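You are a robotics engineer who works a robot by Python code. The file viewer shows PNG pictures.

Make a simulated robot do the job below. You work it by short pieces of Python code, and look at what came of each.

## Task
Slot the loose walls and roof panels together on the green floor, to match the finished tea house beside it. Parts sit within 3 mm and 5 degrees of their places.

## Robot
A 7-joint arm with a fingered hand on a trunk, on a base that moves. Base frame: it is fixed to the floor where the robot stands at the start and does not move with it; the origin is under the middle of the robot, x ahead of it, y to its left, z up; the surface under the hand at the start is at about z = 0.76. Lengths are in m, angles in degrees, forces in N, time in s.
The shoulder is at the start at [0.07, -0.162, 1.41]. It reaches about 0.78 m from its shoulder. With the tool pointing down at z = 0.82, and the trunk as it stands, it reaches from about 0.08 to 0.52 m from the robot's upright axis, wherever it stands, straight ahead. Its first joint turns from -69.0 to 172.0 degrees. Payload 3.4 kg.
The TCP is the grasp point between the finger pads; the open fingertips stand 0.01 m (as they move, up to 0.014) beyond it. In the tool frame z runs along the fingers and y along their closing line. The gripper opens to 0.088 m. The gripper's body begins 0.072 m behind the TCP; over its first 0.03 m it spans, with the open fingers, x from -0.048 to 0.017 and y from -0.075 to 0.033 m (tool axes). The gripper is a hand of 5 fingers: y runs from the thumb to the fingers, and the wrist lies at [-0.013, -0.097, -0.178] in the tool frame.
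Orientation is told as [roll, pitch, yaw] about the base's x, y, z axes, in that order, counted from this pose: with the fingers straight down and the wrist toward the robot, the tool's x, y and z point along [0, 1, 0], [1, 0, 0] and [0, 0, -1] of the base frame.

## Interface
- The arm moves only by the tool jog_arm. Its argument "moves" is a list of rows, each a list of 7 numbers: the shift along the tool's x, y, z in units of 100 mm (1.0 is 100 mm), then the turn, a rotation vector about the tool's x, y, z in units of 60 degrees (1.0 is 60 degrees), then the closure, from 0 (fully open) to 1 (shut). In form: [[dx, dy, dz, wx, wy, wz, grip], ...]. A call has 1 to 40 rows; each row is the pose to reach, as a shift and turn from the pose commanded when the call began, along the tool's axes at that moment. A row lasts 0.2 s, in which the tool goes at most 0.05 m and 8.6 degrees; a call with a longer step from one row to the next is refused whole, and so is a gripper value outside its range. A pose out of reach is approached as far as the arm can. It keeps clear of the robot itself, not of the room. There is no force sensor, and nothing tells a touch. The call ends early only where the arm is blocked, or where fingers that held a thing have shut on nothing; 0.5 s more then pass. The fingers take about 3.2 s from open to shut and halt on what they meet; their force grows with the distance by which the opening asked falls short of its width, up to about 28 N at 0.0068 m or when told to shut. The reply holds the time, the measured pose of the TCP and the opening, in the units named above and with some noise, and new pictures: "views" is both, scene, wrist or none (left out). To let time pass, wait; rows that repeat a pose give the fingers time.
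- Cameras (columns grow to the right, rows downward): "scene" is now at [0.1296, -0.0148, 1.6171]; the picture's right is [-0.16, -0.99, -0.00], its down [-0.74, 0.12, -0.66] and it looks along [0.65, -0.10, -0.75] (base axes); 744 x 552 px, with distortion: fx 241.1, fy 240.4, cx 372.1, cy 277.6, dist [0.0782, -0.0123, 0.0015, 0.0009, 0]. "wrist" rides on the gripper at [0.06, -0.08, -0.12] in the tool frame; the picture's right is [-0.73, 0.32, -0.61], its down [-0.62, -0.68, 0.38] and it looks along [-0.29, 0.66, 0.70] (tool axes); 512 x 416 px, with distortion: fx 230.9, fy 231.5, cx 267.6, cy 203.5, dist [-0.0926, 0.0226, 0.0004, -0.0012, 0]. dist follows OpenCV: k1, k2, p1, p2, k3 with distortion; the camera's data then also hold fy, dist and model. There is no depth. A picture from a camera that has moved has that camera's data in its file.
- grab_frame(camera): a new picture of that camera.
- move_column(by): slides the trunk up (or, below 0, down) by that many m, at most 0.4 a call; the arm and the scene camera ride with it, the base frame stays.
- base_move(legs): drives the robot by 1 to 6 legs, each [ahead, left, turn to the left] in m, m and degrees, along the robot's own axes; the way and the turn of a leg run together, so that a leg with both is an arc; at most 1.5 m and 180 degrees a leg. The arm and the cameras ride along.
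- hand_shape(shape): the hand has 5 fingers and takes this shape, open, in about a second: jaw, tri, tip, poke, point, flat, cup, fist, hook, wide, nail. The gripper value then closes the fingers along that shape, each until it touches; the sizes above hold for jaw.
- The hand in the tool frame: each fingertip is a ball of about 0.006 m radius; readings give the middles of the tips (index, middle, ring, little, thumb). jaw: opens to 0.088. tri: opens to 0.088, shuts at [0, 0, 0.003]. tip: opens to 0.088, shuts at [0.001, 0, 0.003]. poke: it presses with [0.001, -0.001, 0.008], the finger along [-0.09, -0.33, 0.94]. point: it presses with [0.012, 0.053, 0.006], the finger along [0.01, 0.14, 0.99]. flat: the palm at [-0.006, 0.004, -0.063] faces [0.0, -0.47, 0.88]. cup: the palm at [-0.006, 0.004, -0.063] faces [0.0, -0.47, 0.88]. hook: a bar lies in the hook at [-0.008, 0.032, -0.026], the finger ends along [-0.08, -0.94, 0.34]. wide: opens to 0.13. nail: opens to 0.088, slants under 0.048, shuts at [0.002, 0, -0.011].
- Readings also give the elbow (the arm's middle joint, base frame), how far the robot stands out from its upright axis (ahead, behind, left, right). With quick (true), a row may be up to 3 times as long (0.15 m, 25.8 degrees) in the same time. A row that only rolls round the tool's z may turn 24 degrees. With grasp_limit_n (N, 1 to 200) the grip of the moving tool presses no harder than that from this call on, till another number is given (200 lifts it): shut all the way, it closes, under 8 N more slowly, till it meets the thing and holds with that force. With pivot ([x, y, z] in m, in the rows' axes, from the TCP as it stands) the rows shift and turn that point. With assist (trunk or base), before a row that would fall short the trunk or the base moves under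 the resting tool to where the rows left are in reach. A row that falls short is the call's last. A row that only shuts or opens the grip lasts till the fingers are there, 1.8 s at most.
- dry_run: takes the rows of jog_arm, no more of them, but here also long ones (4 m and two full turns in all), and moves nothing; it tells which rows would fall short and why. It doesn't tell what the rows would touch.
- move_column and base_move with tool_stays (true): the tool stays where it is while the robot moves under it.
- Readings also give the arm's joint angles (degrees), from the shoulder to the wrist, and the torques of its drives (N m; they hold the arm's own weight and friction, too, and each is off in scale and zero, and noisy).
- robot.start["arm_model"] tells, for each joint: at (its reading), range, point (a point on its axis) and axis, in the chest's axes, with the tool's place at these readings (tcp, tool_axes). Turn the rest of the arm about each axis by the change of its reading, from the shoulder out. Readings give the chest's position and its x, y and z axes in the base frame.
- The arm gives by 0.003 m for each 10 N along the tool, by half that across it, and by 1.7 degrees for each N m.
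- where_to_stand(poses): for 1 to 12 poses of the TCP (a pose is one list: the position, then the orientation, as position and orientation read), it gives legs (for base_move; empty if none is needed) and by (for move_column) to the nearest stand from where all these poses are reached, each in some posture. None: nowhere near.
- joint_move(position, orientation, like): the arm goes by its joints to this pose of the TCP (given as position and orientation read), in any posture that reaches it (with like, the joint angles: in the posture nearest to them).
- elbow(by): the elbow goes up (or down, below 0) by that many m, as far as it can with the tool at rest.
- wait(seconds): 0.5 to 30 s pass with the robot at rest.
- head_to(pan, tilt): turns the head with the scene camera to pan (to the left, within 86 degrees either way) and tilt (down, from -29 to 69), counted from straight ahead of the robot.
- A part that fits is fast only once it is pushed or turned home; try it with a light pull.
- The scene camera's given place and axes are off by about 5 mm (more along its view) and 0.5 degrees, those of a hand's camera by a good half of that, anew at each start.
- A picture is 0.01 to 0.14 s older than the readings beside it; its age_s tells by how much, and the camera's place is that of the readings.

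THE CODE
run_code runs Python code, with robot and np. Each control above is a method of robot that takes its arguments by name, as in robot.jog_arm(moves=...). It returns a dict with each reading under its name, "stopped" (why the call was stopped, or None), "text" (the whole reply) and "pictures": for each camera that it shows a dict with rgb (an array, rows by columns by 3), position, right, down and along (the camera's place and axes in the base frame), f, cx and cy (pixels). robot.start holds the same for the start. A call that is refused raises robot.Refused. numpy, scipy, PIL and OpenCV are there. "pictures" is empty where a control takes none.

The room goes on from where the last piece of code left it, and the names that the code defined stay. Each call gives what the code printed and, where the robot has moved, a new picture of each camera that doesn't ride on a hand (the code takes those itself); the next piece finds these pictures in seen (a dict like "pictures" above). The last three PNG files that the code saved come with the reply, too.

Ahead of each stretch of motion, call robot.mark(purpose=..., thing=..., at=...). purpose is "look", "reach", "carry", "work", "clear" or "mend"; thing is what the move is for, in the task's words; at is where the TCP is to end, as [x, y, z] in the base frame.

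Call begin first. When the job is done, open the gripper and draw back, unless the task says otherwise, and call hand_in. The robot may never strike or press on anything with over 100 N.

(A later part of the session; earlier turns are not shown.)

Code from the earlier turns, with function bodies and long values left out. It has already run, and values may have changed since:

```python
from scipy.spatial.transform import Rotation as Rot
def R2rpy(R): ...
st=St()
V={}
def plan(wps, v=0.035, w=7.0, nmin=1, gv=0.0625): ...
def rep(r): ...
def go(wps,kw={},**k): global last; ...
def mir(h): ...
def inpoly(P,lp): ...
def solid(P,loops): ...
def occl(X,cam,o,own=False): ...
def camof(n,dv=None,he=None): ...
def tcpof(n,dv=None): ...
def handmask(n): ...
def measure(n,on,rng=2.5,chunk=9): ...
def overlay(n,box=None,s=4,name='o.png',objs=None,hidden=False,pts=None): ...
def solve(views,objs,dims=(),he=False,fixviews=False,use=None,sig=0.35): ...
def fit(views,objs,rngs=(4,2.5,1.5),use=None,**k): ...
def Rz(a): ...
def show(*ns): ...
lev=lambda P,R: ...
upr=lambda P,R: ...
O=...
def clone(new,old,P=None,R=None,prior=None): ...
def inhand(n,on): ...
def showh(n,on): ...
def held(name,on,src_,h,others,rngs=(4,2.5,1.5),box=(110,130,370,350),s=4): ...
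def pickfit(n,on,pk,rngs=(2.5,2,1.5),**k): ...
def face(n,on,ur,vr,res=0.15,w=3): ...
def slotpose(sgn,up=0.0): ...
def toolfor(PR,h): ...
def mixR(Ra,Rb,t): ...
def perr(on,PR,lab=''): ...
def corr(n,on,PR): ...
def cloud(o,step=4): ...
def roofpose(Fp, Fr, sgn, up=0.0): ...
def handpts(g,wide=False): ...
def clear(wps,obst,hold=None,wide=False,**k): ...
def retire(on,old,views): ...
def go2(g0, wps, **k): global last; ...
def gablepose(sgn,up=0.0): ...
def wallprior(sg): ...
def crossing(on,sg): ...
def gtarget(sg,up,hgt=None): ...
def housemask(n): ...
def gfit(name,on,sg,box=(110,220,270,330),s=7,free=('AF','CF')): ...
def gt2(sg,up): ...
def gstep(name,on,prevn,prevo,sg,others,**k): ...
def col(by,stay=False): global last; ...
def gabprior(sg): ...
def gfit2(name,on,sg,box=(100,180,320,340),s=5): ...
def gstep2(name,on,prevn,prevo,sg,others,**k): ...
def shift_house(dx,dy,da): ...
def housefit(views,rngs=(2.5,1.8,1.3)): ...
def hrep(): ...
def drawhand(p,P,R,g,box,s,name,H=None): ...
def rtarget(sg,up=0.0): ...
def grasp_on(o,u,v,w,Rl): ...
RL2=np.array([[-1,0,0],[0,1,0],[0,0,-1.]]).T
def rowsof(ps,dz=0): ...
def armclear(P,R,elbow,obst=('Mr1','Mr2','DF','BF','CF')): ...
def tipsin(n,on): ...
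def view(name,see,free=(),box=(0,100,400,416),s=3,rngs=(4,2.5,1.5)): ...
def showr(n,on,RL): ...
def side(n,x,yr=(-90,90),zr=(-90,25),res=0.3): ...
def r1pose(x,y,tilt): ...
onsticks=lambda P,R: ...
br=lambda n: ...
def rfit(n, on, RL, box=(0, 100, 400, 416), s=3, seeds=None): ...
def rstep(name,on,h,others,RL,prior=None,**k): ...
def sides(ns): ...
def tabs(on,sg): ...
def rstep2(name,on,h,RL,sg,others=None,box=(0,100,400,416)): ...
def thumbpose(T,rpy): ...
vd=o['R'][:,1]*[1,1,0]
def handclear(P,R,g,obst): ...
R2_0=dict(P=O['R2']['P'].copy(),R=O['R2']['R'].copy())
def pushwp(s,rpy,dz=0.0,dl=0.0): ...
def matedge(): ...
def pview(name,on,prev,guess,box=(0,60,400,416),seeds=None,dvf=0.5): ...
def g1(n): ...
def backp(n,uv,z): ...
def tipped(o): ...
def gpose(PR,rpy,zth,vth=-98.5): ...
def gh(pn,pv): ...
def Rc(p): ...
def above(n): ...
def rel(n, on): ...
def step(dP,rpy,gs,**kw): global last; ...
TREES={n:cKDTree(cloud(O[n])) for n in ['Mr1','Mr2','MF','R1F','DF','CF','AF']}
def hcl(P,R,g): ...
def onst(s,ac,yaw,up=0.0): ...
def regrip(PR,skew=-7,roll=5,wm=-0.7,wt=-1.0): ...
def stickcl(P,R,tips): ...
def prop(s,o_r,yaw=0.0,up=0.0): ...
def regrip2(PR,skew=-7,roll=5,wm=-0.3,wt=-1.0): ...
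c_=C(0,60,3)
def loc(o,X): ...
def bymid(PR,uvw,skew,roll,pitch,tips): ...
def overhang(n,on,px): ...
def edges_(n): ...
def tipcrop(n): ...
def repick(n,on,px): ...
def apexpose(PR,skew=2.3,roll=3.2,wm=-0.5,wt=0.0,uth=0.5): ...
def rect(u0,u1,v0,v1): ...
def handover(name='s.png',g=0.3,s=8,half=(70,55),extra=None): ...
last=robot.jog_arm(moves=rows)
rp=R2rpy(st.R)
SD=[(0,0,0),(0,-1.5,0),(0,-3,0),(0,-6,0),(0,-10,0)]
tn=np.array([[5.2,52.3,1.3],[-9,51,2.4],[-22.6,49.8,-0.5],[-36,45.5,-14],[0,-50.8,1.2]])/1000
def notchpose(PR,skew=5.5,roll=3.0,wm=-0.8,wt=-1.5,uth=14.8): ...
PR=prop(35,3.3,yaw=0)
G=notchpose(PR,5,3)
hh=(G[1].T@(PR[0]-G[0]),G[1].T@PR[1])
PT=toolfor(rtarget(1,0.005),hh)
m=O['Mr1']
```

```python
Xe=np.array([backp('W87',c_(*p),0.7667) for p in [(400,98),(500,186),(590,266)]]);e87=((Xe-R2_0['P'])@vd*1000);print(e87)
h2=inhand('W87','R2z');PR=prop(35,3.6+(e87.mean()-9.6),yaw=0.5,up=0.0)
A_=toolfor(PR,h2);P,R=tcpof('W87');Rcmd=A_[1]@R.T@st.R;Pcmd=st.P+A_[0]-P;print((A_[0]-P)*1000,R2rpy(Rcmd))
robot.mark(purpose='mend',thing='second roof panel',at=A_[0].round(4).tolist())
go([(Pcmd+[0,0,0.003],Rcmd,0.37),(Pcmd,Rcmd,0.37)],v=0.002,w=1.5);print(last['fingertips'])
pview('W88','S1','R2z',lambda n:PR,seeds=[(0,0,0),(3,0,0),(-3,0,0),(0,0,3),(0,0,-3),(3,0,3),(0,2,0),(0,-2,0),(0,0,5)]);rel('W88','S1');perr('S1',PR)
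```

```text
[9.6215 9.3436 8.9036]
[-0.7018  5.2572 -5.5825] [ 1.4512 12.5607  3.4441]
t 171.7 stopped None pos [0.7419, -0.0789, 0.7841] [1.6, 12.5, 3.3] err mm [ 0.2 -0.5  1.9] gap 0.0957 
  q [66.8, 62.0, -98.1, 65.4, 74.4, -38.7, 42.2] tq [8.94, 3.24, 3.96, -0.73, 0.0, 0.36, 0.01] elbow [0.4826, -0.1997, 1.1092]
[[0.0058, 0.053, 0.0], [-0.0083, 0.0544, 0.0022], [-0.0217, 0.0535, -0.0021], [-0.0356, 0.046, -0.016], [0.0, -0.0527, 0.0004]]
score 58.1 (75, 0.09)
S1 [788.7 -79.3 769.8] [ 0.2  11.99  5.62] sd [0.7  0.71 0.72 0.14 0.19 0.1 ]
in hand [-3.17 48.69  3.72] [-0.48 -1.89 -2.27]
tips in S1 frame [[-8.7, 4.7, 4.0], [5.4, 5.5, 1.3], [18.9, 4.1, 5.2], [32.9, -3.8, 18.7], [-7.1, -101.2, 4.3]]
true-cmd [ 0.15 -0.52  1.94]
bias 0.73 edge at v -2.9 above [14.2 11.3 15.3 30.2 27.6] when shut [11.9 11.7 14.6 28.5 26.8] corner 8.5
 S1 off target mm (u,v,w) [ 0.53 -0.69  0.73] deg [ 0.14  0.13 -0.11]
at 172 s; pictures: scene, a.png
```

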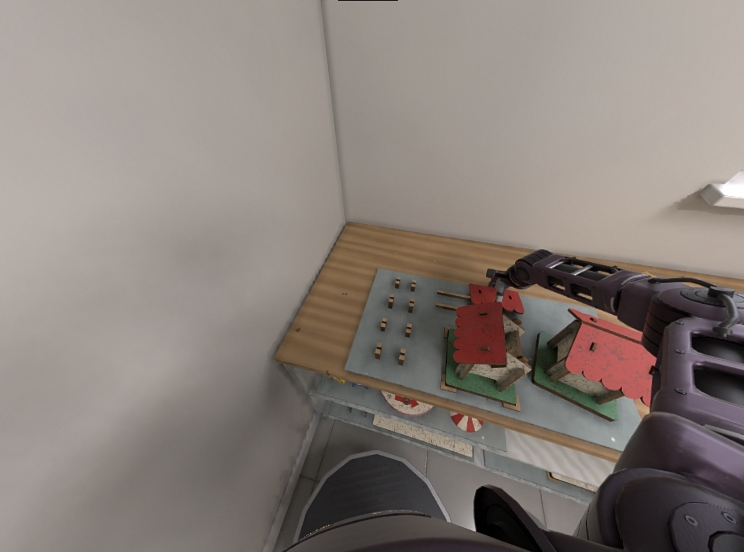

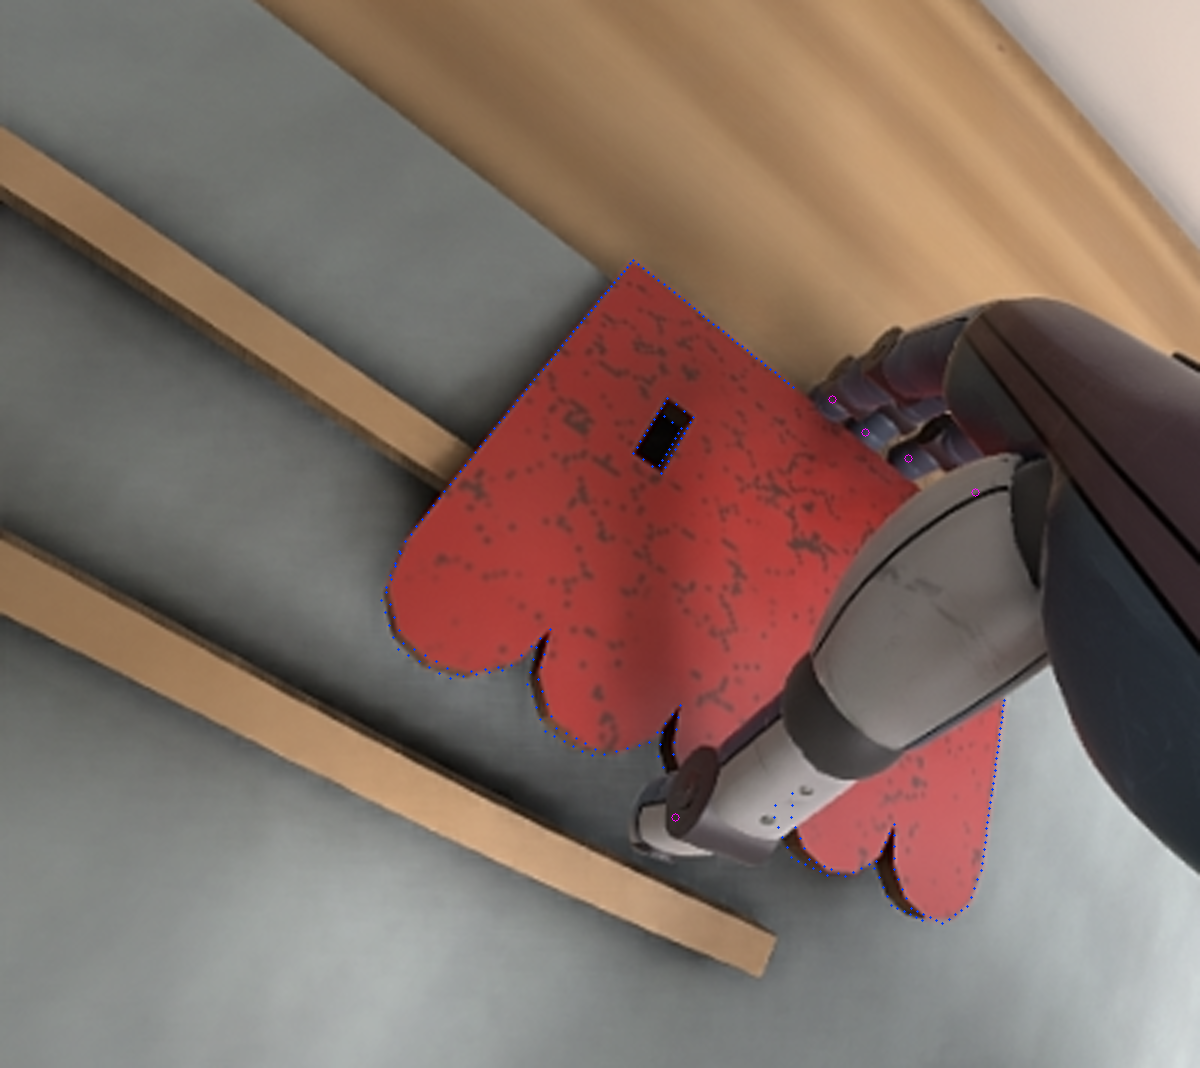

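```python
oh=overhang('W88','S1',[(400,115),(500,195),(600,276)])
o=O['S1'];G=notchpose((o['P'],o['R']),skew=5.3,roll=3,wm=-0.3,wt=-1.2)
P,R=tcpof('W88');Rcmd=G[1]@R.T@st.R;Pcmd=st.P+G[0]-P;print((G[0]-P)*1000)
robot.mark(purpose='mend',thing='second roof panel',at=G[0].round(4).tolist())
rows,P_,R_,g_=plan([((st.P+Pcmd)/2-vd*0.0012,mixR(st.R,Rcmd,0.5),st.g),(Pcmd,Rcmd,st.g)],v=0.0035,w=1.8);print(len(rows))
rows=[[0]*6+[0.18]]+[r[:6]+[0.18] for r in rows[:-1]]+[rows[-1][:6]+[0.21]]+[rows[-1][:6]+[0.265]]
last=robot.jog_arm(moves=rows);st.P,st.R,st.g=P_,R_,0.265;rep(last);print(last['fingertips'])
if last['stopped']: print(last['text'])
pview('W89','S2','S1',lambda n:(O['S1']['P'],O['S1']['R']));rel('W89','S2')
```

```text
mat edge [8.1 7.7 7. ] z 0.7679 overhang at u=0 4.8
contact tips [[0.1, 4.5, 1.6], [14.3, 4.6, -0.3], [28.1, 4.6, 1.9], [42.5, 1.3, 14.5], [14.8, -97.6, -1.2]]
[  2.2596 -14.9844  -3.2609]
5
t 175.1 stopped None pos [0.7452, -0.0934, 0.7789] [4.1, 10.4, 11.0] err mm [ 1.2 -0.   0. ] gap 0.0956 
  q [63.3, 63.9, -95.3, 62.3, 85.3, -32.3, 24.0] tq [9.39, 4.69, 3.97, -0.56, -0.08, 0.39, 0.04] elbow [0.4751, -0.2088, 1.1065]
[[0.0058, 0.053, 0.0], [-0.0091, 0.0545, 0.0016], [-0.0217, 0.0535, -0.0021], [-0.0359, 0.0498, -0.0181], [-0.0006, -0.0545, -0.0005]]
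score 61.3 (84, 0.1)
S2 [789.4 -78.6 768.5] [ 0.12 12.09  5.66] sd [0.7  0.71 0.72 0.14 0.16 0.1 ]
in hand [ 5.97 47.3   2.31] [ 1.49 -2.94  5.3 ]
tips in S2 frame [[-0.2, 5.6, 2.5], [14.4, 8.6, 0.2], [27.2, 8.6, 3.2], [42.5, 5.9, 18.4], [16.0, -100.8, -0.4]]
true-cmd [ 1.19 -0.03  0.  ]
bias -0.45 edge at v -3.6 above [12.3  9.4 12.3 27.7 22.9] when shut [ 9.9  9.1 11.4 24.6 20.9] corner 8.2
at 175 s; pictures: scene, a.png
```

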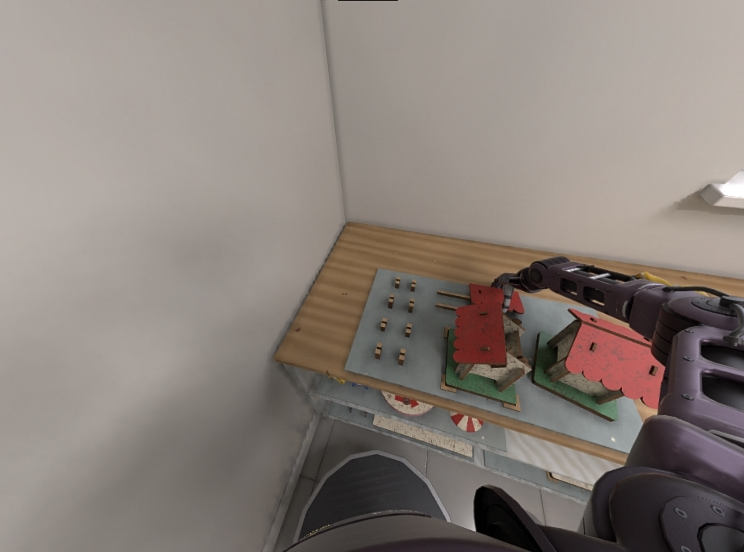

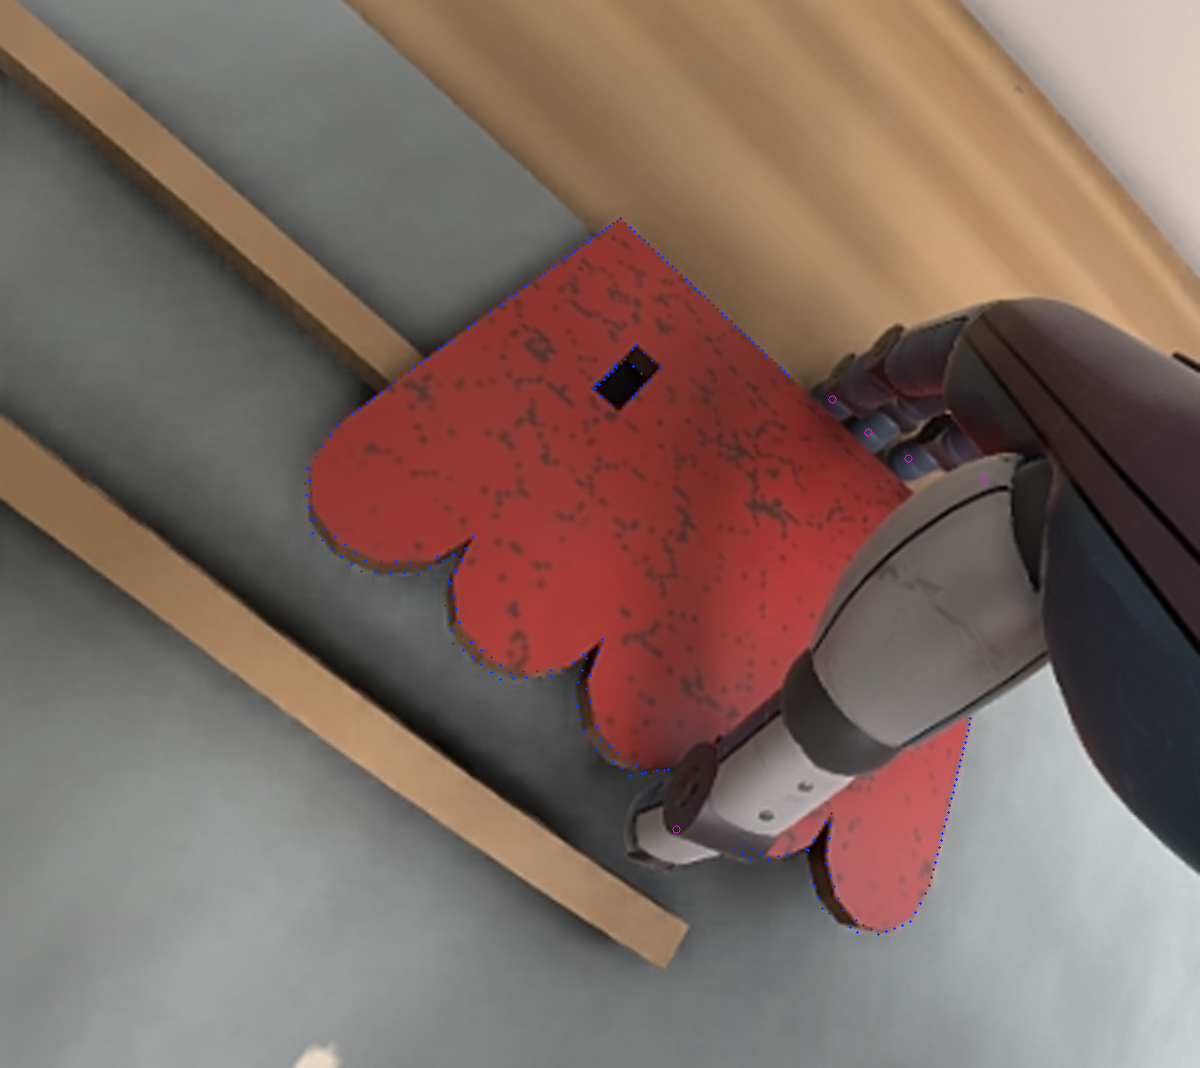

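```python
rp=R2rpy(st.R)
step([0,0.8,-0.1],(rp[0]-1.3,rp[1],rp[2]),[0.265]+[0.41]*14,grasp_limit_n=5)
pview('W90','S3','S2',lambda n:(O['S2']['P'],O['S2']['R']));rel('W90','S3');tipcrop('W90')
```

```text
t 178.8 stopped None pos [0.7454, -0.093, 0.7798] [3.0, 10.3, 11.3] err mm [ 1.4 -0.4  1. ] gap 0.0823 
  q [63.8, 63.7, -95.9, 63.0, 82.9, -32.6, 25.7] tq [8.96, 4.43, 3.61, -0.59, -0.09, 0.28, 0.02] elbow [0.4757, -0.208, 1.1081]
[[0.0048, 0.0519, 0.0012], [-0.0088, 0.049, 0.003], [-0.0226, 0.0482, 0.0003], [-0.0374, 0.045, -0.0137], [-0.0007, -0.0524, 0.0005]]
score 58.3 (79, 0.1)
S3 [788.8 -78.8 769.7] [ 0.15 12.13  5.66] sd [0.7  0.71 0.72 0.14 0.16 0.1 ]
in hand [ 5.34 46.46  2.07] [ 1.67 -1.75  5.58]
tips in S3 frame [[0.0, 5.4, 1.0], [13.8, 3.9, -1.3], [27.7, 4.4, 1.0], [43.2, 2.3, 14.5], [15.6, -97.8, -1.6]]
true-cmd [ 1.39 -0.43  1.  ]
bias 0.66 edge at v -3.0 above [11.   9.1 11.2 24.7 21.2] when shut [ 9.7  9.2 11.7 25.1 20.6] corner 8.4
at 179 s; pictures: scene, a.png, b.png
```

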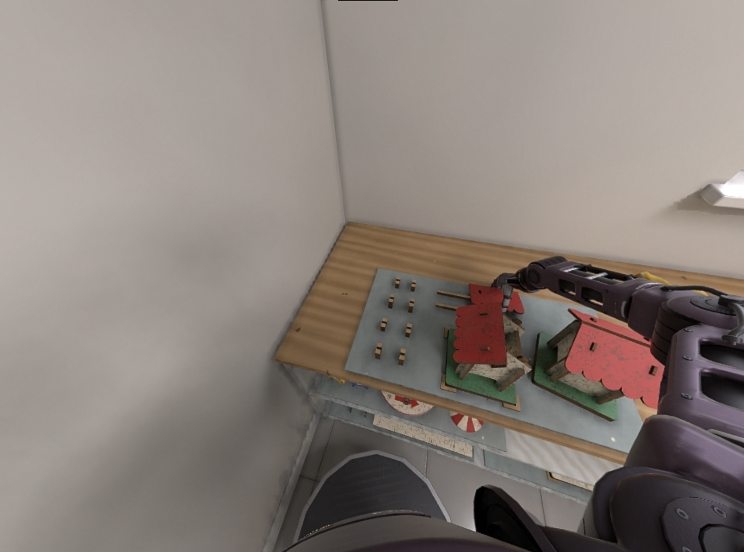

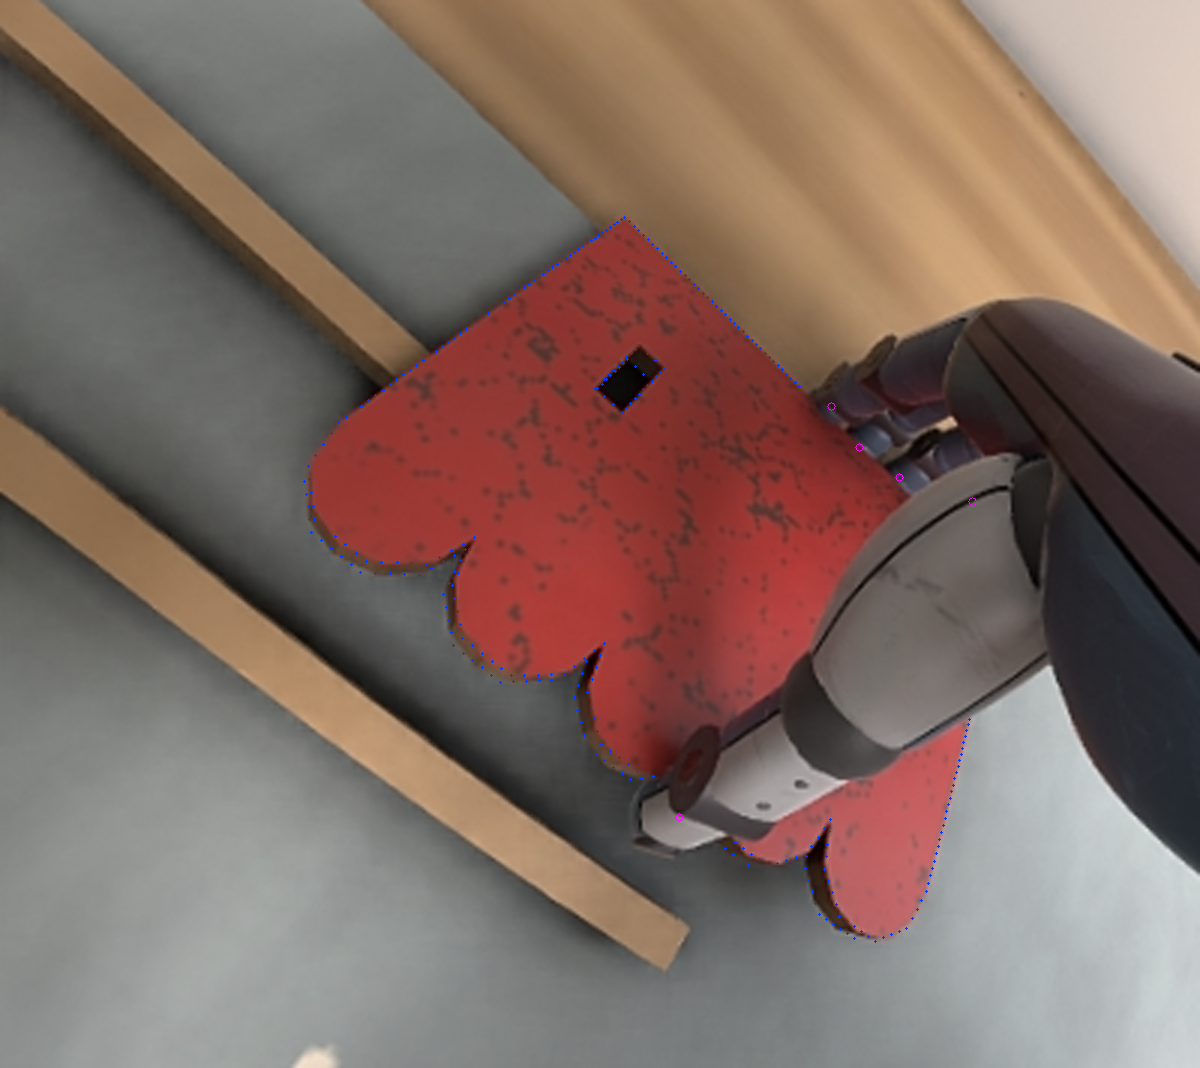

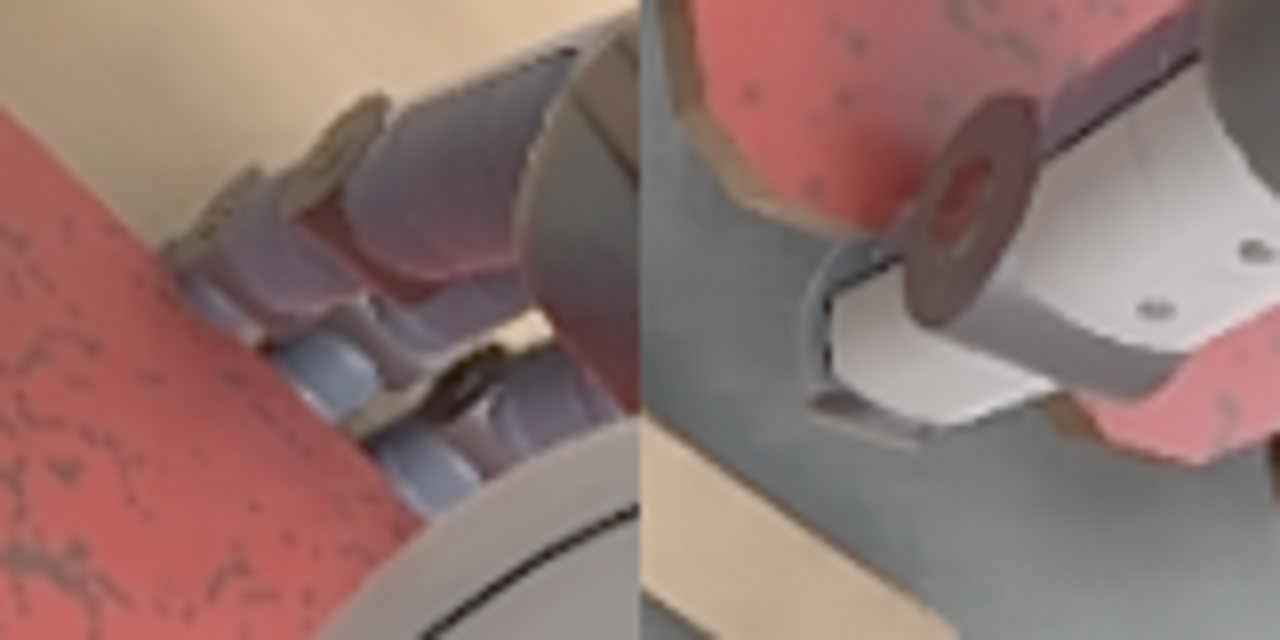

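```python
robot.mark(purpose='carry',thing='second roof panel',at=[0.535,-0.093,0.913])
go([(st.P+[0,0,0.0025],st.R,0.41,0.0007),(st.P+[0.0005,0,0.009],st.R,0.41,0.002)],v=0.002)
print(last['fingertips'])
pview('W91','S4','S3',gh('S3','W90'),seeds=SD);tipcrop('W91')
```

```text
t 180.5 stopped None pos [0.7446, -0.0933, 0.7881] [3.0, 10.4, 11.3] err mm [ 0.1 -0.7  0.3] gap 0.0823 
  q [64.8, 64.8, -95.6, 64.5, 82.2, -33.8, 26.3] tq [9.87, 4.67, 4.45, -0.7, -0.01, 0.37, 0.02] elbow [0.477, -0.2101, 1.1087]
[[0.0038, 0.0515, 0.0012], [-0.0085, 0.0496, 0.0028], [-0.0226, 0.0482, 0.0003], [-0.0374, 0.045, -0.0137], [-0.0001, -0.0509, 0.0012]]
score 62.0 (88, 0.12)
S4 [787.8 -79.1 776.1] [-2.77 12.72  5.81] sd [0.7  0.71 0.72 0.14 0.16 0.1 ]
in hand [ 5.28 46.6   3.89] [ 2.31 -4.67  5.39]
tips in S4 frame [[1.2, 4.9, 2.8], [13.5, 4.3, 0.1], [27.8, 4.1, 1.4], [44.0, 1.8, 14.1], [14.5, -96.6, -2.0]]
true-cmd [ 0.09 -0.73  0.3 ]
at 181 s; pictures: scene, a.png, b.png
```

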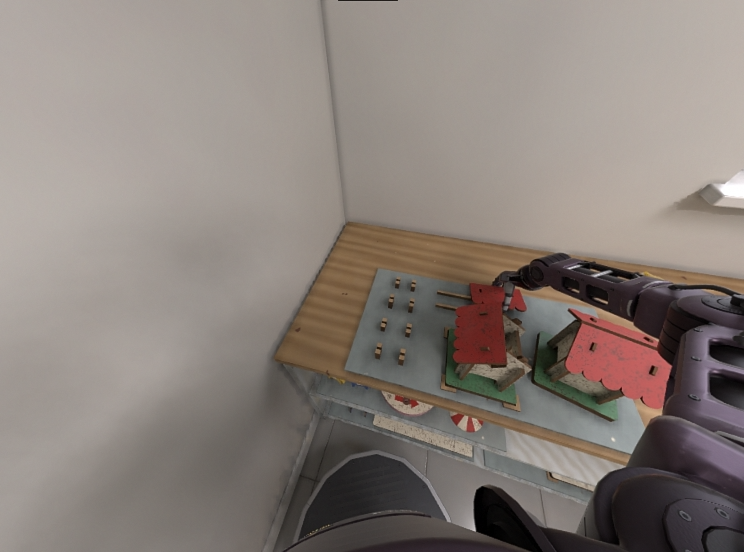

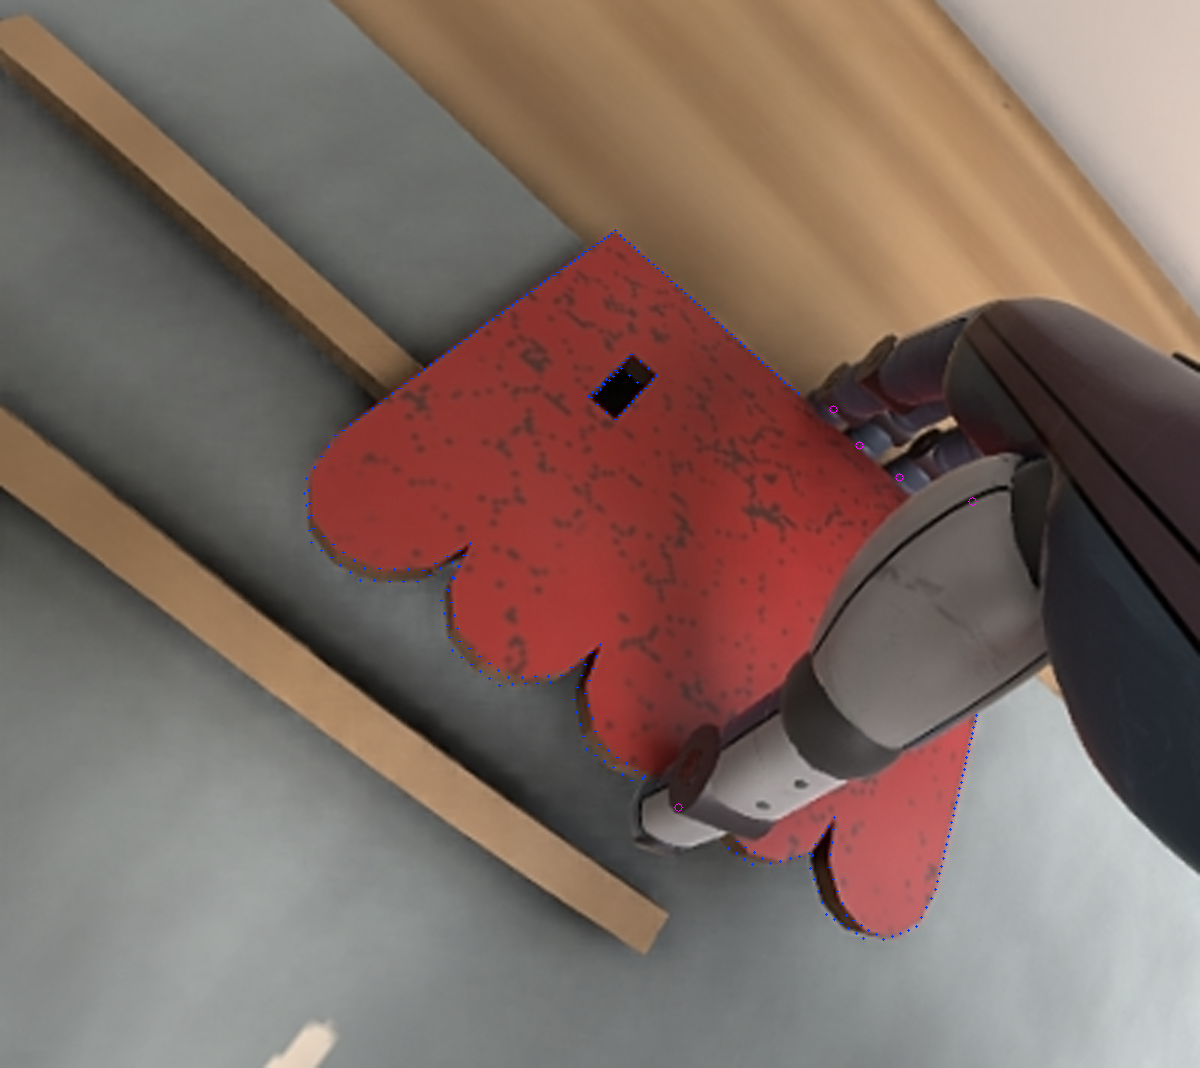

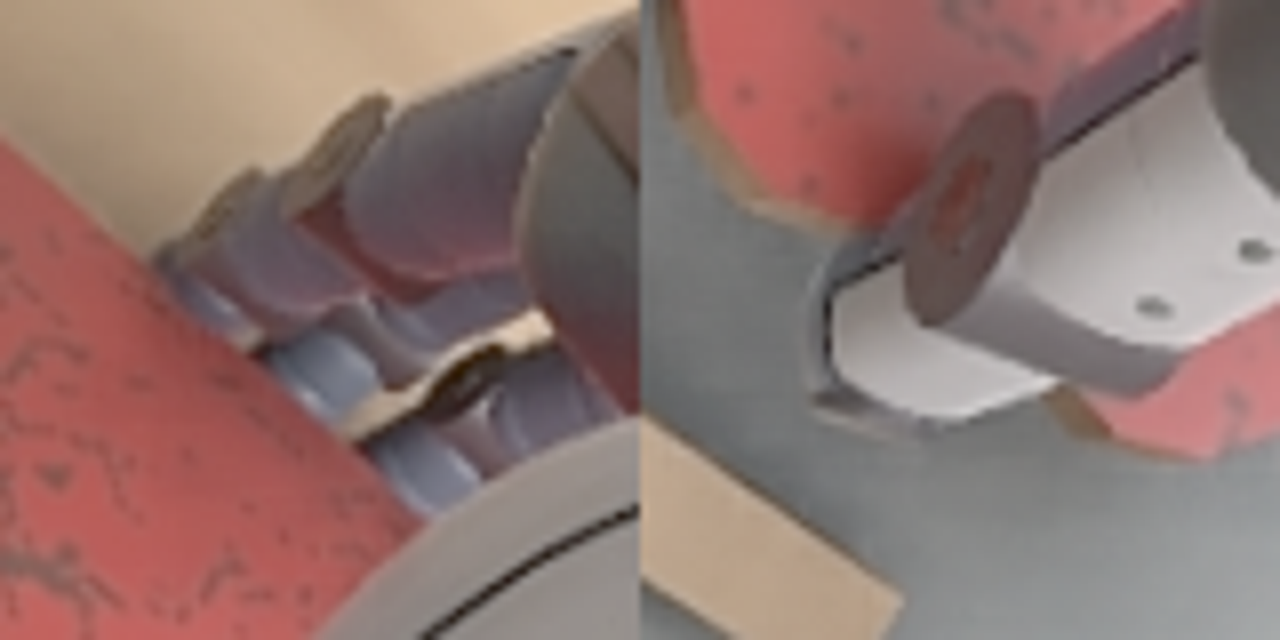

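```python
go([(st.P+[0,0.004,0.010],(5,7,21),0.41)],v=0.002,w=1.2)
print(last['fingertips'])
pview('W92','S5','S4',gh('S4','W91'),seeds=SD);tipcrop('W92')
```

```text
t 182.7 stopped None pos [0.7447, -0.0897, 0.7985] [4.9, 7.1, 20.8] err mm [ 0.2 -1.1  0.7] gap 0.0887 
  q [62.5, 66.8, -91.6, 65.0, 92.7, -30.8, 7.6] tq [8.77, 5.31, 4.49, -0.64, 0.03, 0.53, 0.05] elbow [0.4665, -0.2189, 1.1114]
[[0.0048, 0.052, 0.0022], [-0.0085, 0.0496, 0.0028], [-0.0226, 0.0482, 0.0003], [-0.0374, 0.045, -0.0137], [0.0001, -0.0516, 0.0011]]
score 46.8 (89, 0.1)
S5 [785.  -68.6 785.7] [-7.4  10.41 15.38] sd [0.7  0.71 0.72 0.14 0.17 0.1 ]
in hand [ 4.75 46.37  7.52] [  3.43 -11.46   5.29]
tips in S5 frame [[0.5, 5.3, 5.6], [13.6, 4.3, 2.3], [28.0, 4.1, 1.8], [45.5, 1.7, 12.4], [14.2, -97.2, -1.3]]
true-cmd [ 0.19 -1.13  0.7 ]
at 183 s; pictures: scene, a.png, b.png
```

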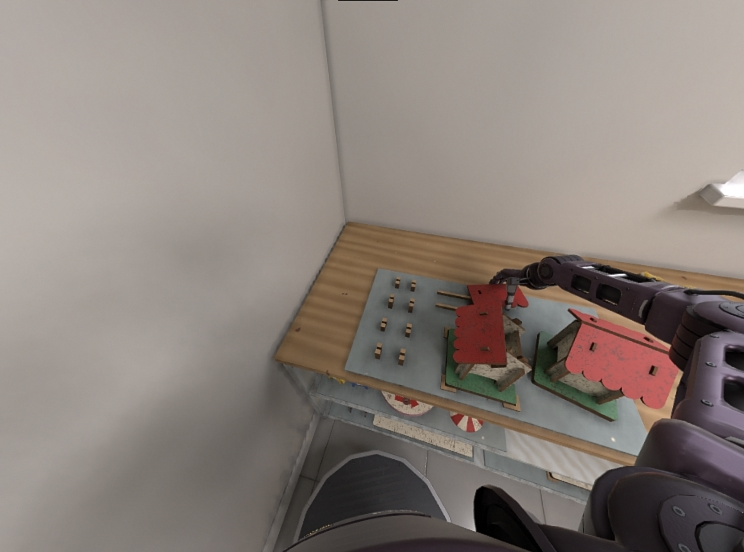

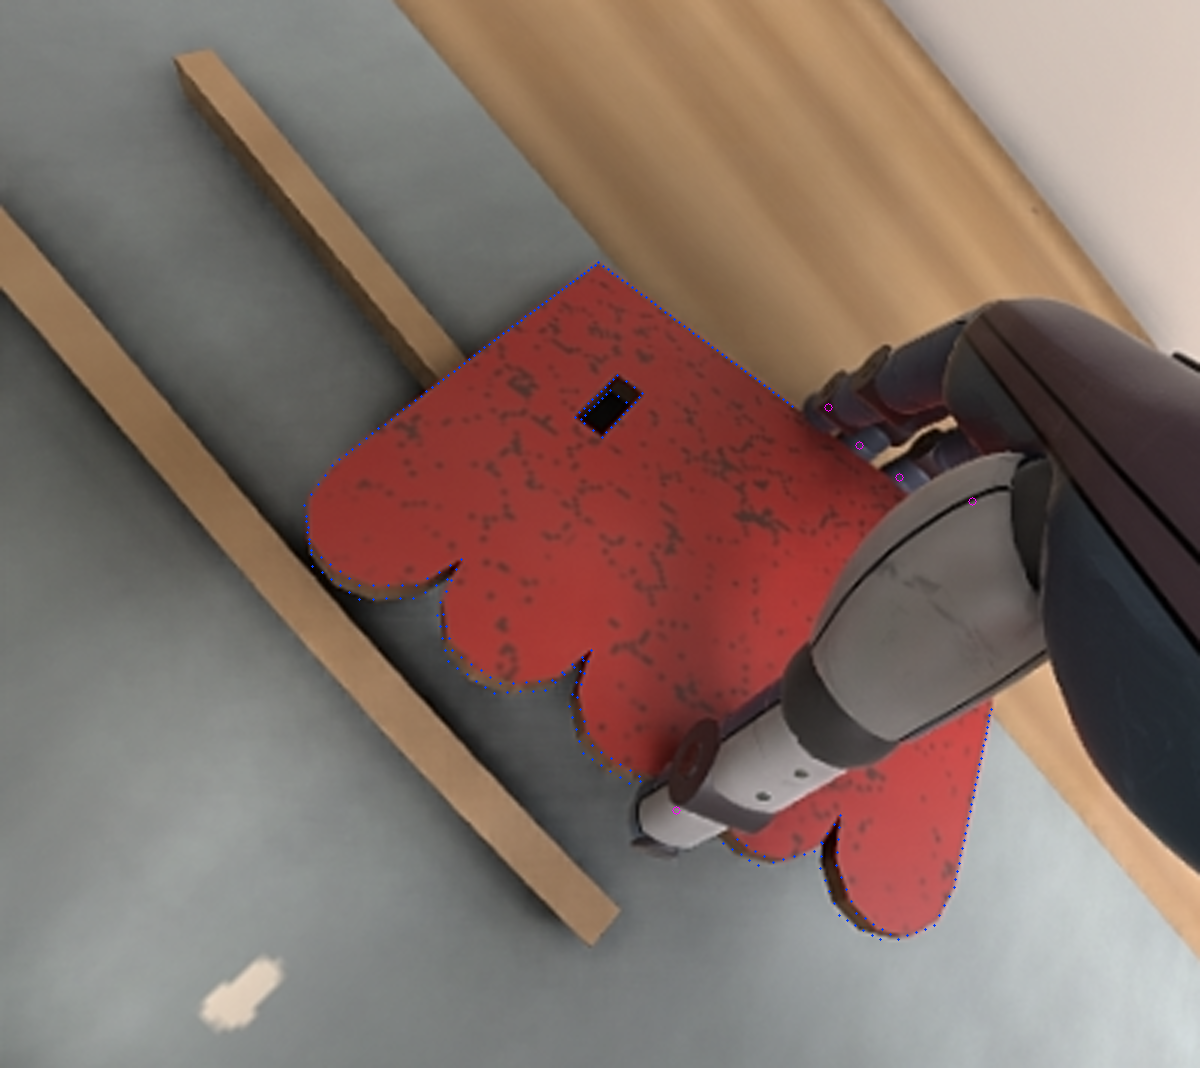

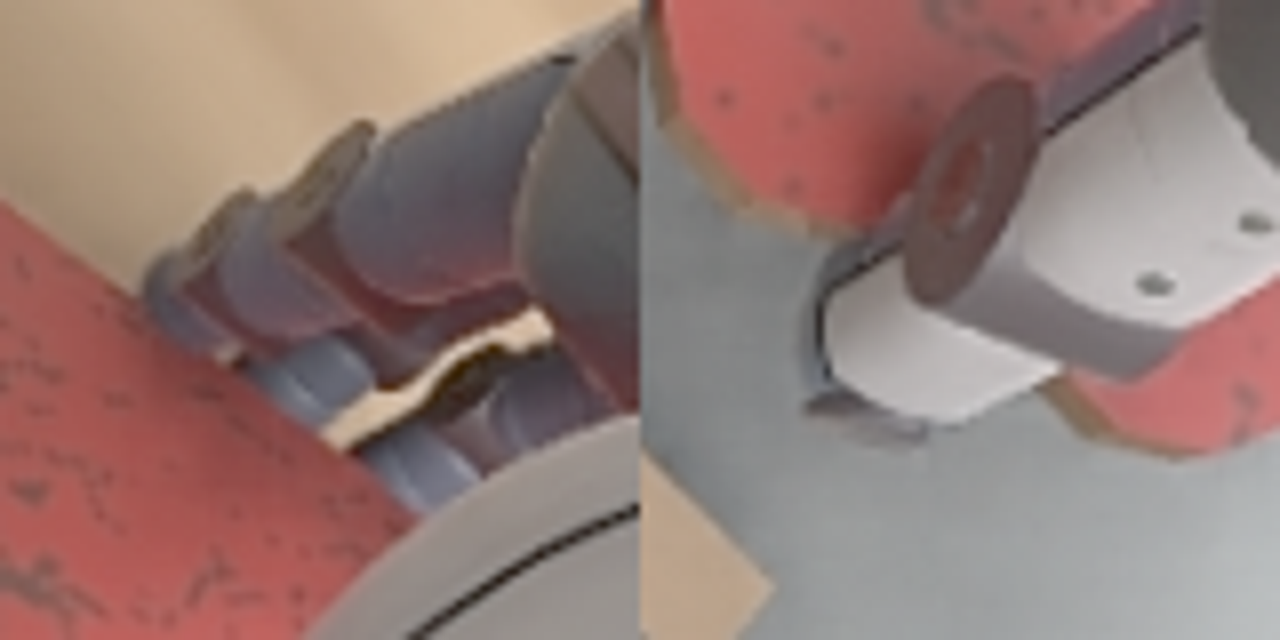

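```python
P90=st.P-np.array([0.0005,0.004,0.019]);print(P90,V['W90']['cmdP'])
robot.mark(purpose='mend',thing='second roof panel',at=P90.round(4).tolist())
go([(P90+[0,0.001,0.015],(7,9.8,11.3),0.41),(P90+[0,0,-0.0003],(2.6,10.4,11.2),0.41)],v=0.002,w=2)
print(last['fingertips'])
pview('W93','S6','S3',lambda n:(O['S3']['P'],O['S3']['R']));rel('W93','S6');tipcrop('W93')
```

```text
[ 0.744  -0.0926  0.7788] [ 0.744  -0.0926  0.7788]
t 185.8 stopped None pos [0.7438, -0.0935, 0.7802] [2.4, 10.0, 11.1] err mm [-0.2 -0.9  1.7] gap 0.0888 
  q [65.5, 64.1, -98.5, 64.1, 81.8, -32.0, 27.8] tq [8.05, 3.96, 2.61, -0.08, -0.07, -0.02, 0.04] elbow [0.4766, -0.2087, 1.1074]
[[0.005, 0.0526, 0.0007], [-0.009, 0.0489, 0.0038], [-0.0226, 0.0482, 0.0003], [-0.0374, 0.045, -0.0137], [0.0002, -0.052, 0.0006]]
score 59.8 (81, 0.09)
S6 [787.  -79.  769.2] [ 0.03 12.08  5.41] sd [0.7  0.71 0.72 0.14 0.16 0.1 ]
in hand [ 5.82 46.37  3.24] [ 1.96 -1.27  5.63]
tips in S6 frame [[0.3, 6.2, 2.7], [14.5, 4.0, -0.8], [28.2, 4.5, 2.4], [43.5, 2.3, 16.0], [15.3, -97.4, -0.9]]
true-cmd [-0.21 -0.93  1.7 ]
bias -0.28 edge at v -1.1 above [13.  10.  13.  26.7 22.2] when shut [11.3 10.9 13.6 27.1 21.7] corner 8.7
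at 186 s; pictures: scene, a.png, b.png
```

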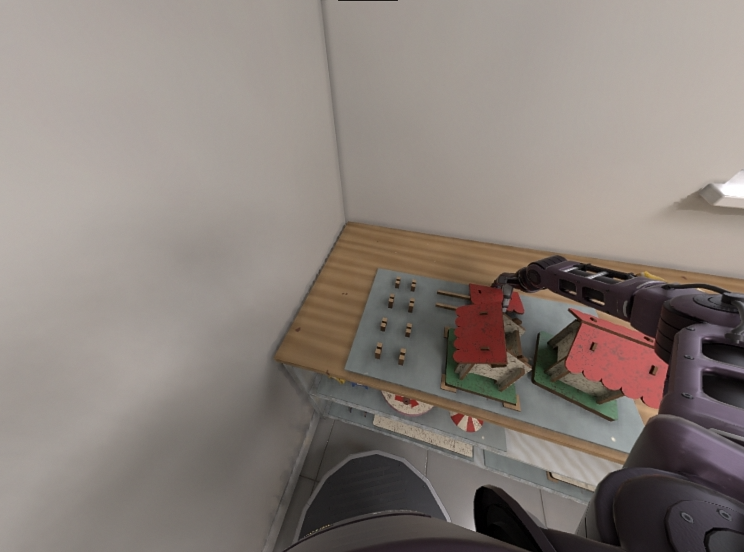

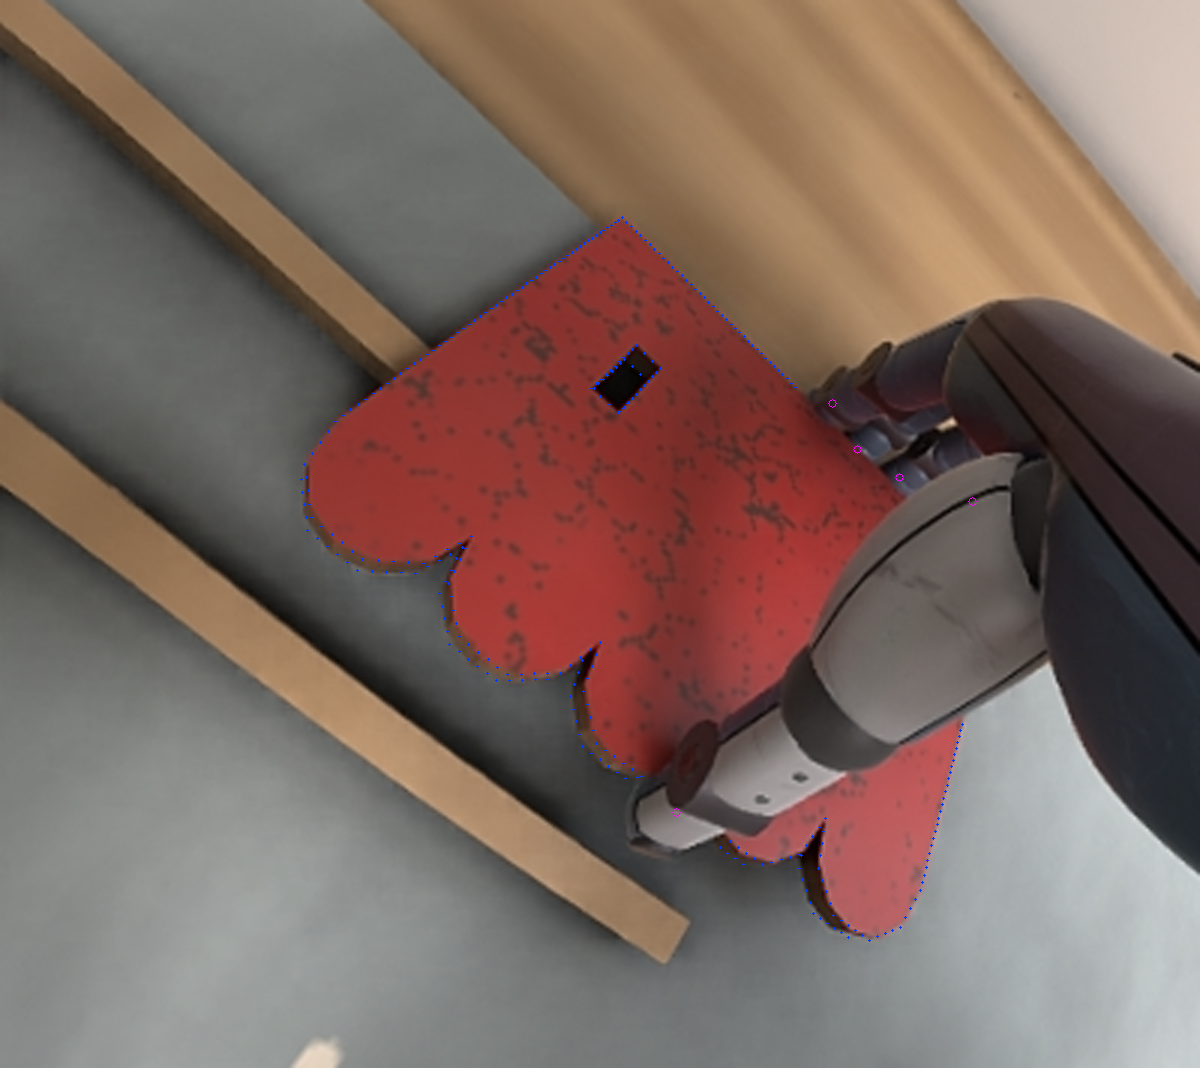

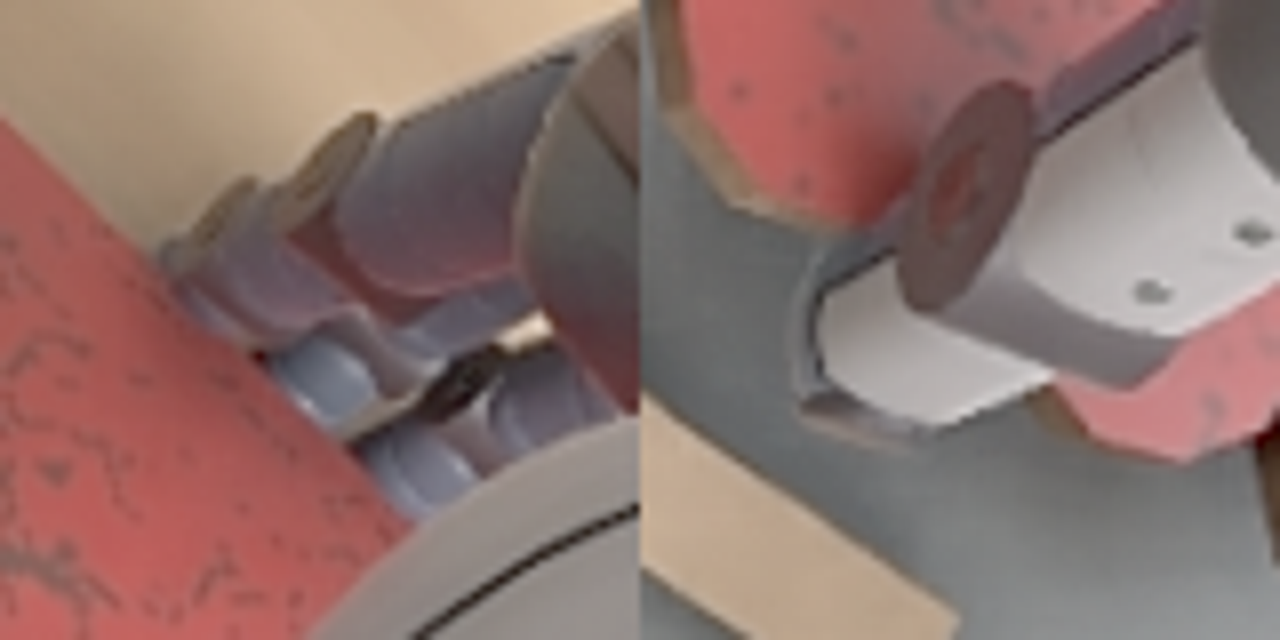

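```python
robot.mark(purpose='carry',thing='second roof panel',at=[0.535,-0.093,0.913])
go([(st.P+[0.0003,0,-0.0015],st.R,0.41,0.0008),(st.P+[0.0005,0,0.003],st.R,0.41,0.001),(st.P+[0.001,0,0.012],st.R,0.41,0.002)],v=0.002)
print(last['fingertips'])
pview('W94','S7','S6',gh('S6','W93'),seeds=SD);tipcrop('W94')
```

```text
t 188.4 stopped None pos [0.7459, -0.093, 0.7905] [2.4, 10.3, 10.9] err mm [ 0.9 -0.4  0. ] gap 0.0823 
  q [66.7, 65.0, -98.0, 65.5, 81.2, -34.0, 28.1] tq [9.59, 4.45, 4.31, -0.7, -0.05, 0.46, 0.04] elbow [0.4756, -0.2111, 1.1143]
[[0.005, 0.0526, 0.0007], [-0.0086, 0.0497, 0.0027], [-0.0245, 0.0478, 0.0005], [-0.0374, 0.045, -0.0137], [0.0, -0.0515, 0.0007]]
score 44.8 (79, 0.13)
S7 [789.  -79.  775.7] [-5.22 13.44  5.43] sd [0.7  0.71 0.73 0.2  0.17 0.1 ]
in hand [ 5.36 46.94  6.71] [ 3.27 -6.49  5.28]
tips in S7 frame [[0.6, 5.4, 6.3], [14.0, 3.9, 2.6], [30.2, 3.4, 2.9], [44.8, 1.1, 15.4], [14.7, -97.7, -0.7]]
true-cmd [ 0.89 -0.43  0.  ]
at 188 s; pictures: scene, a.png, b.png
```

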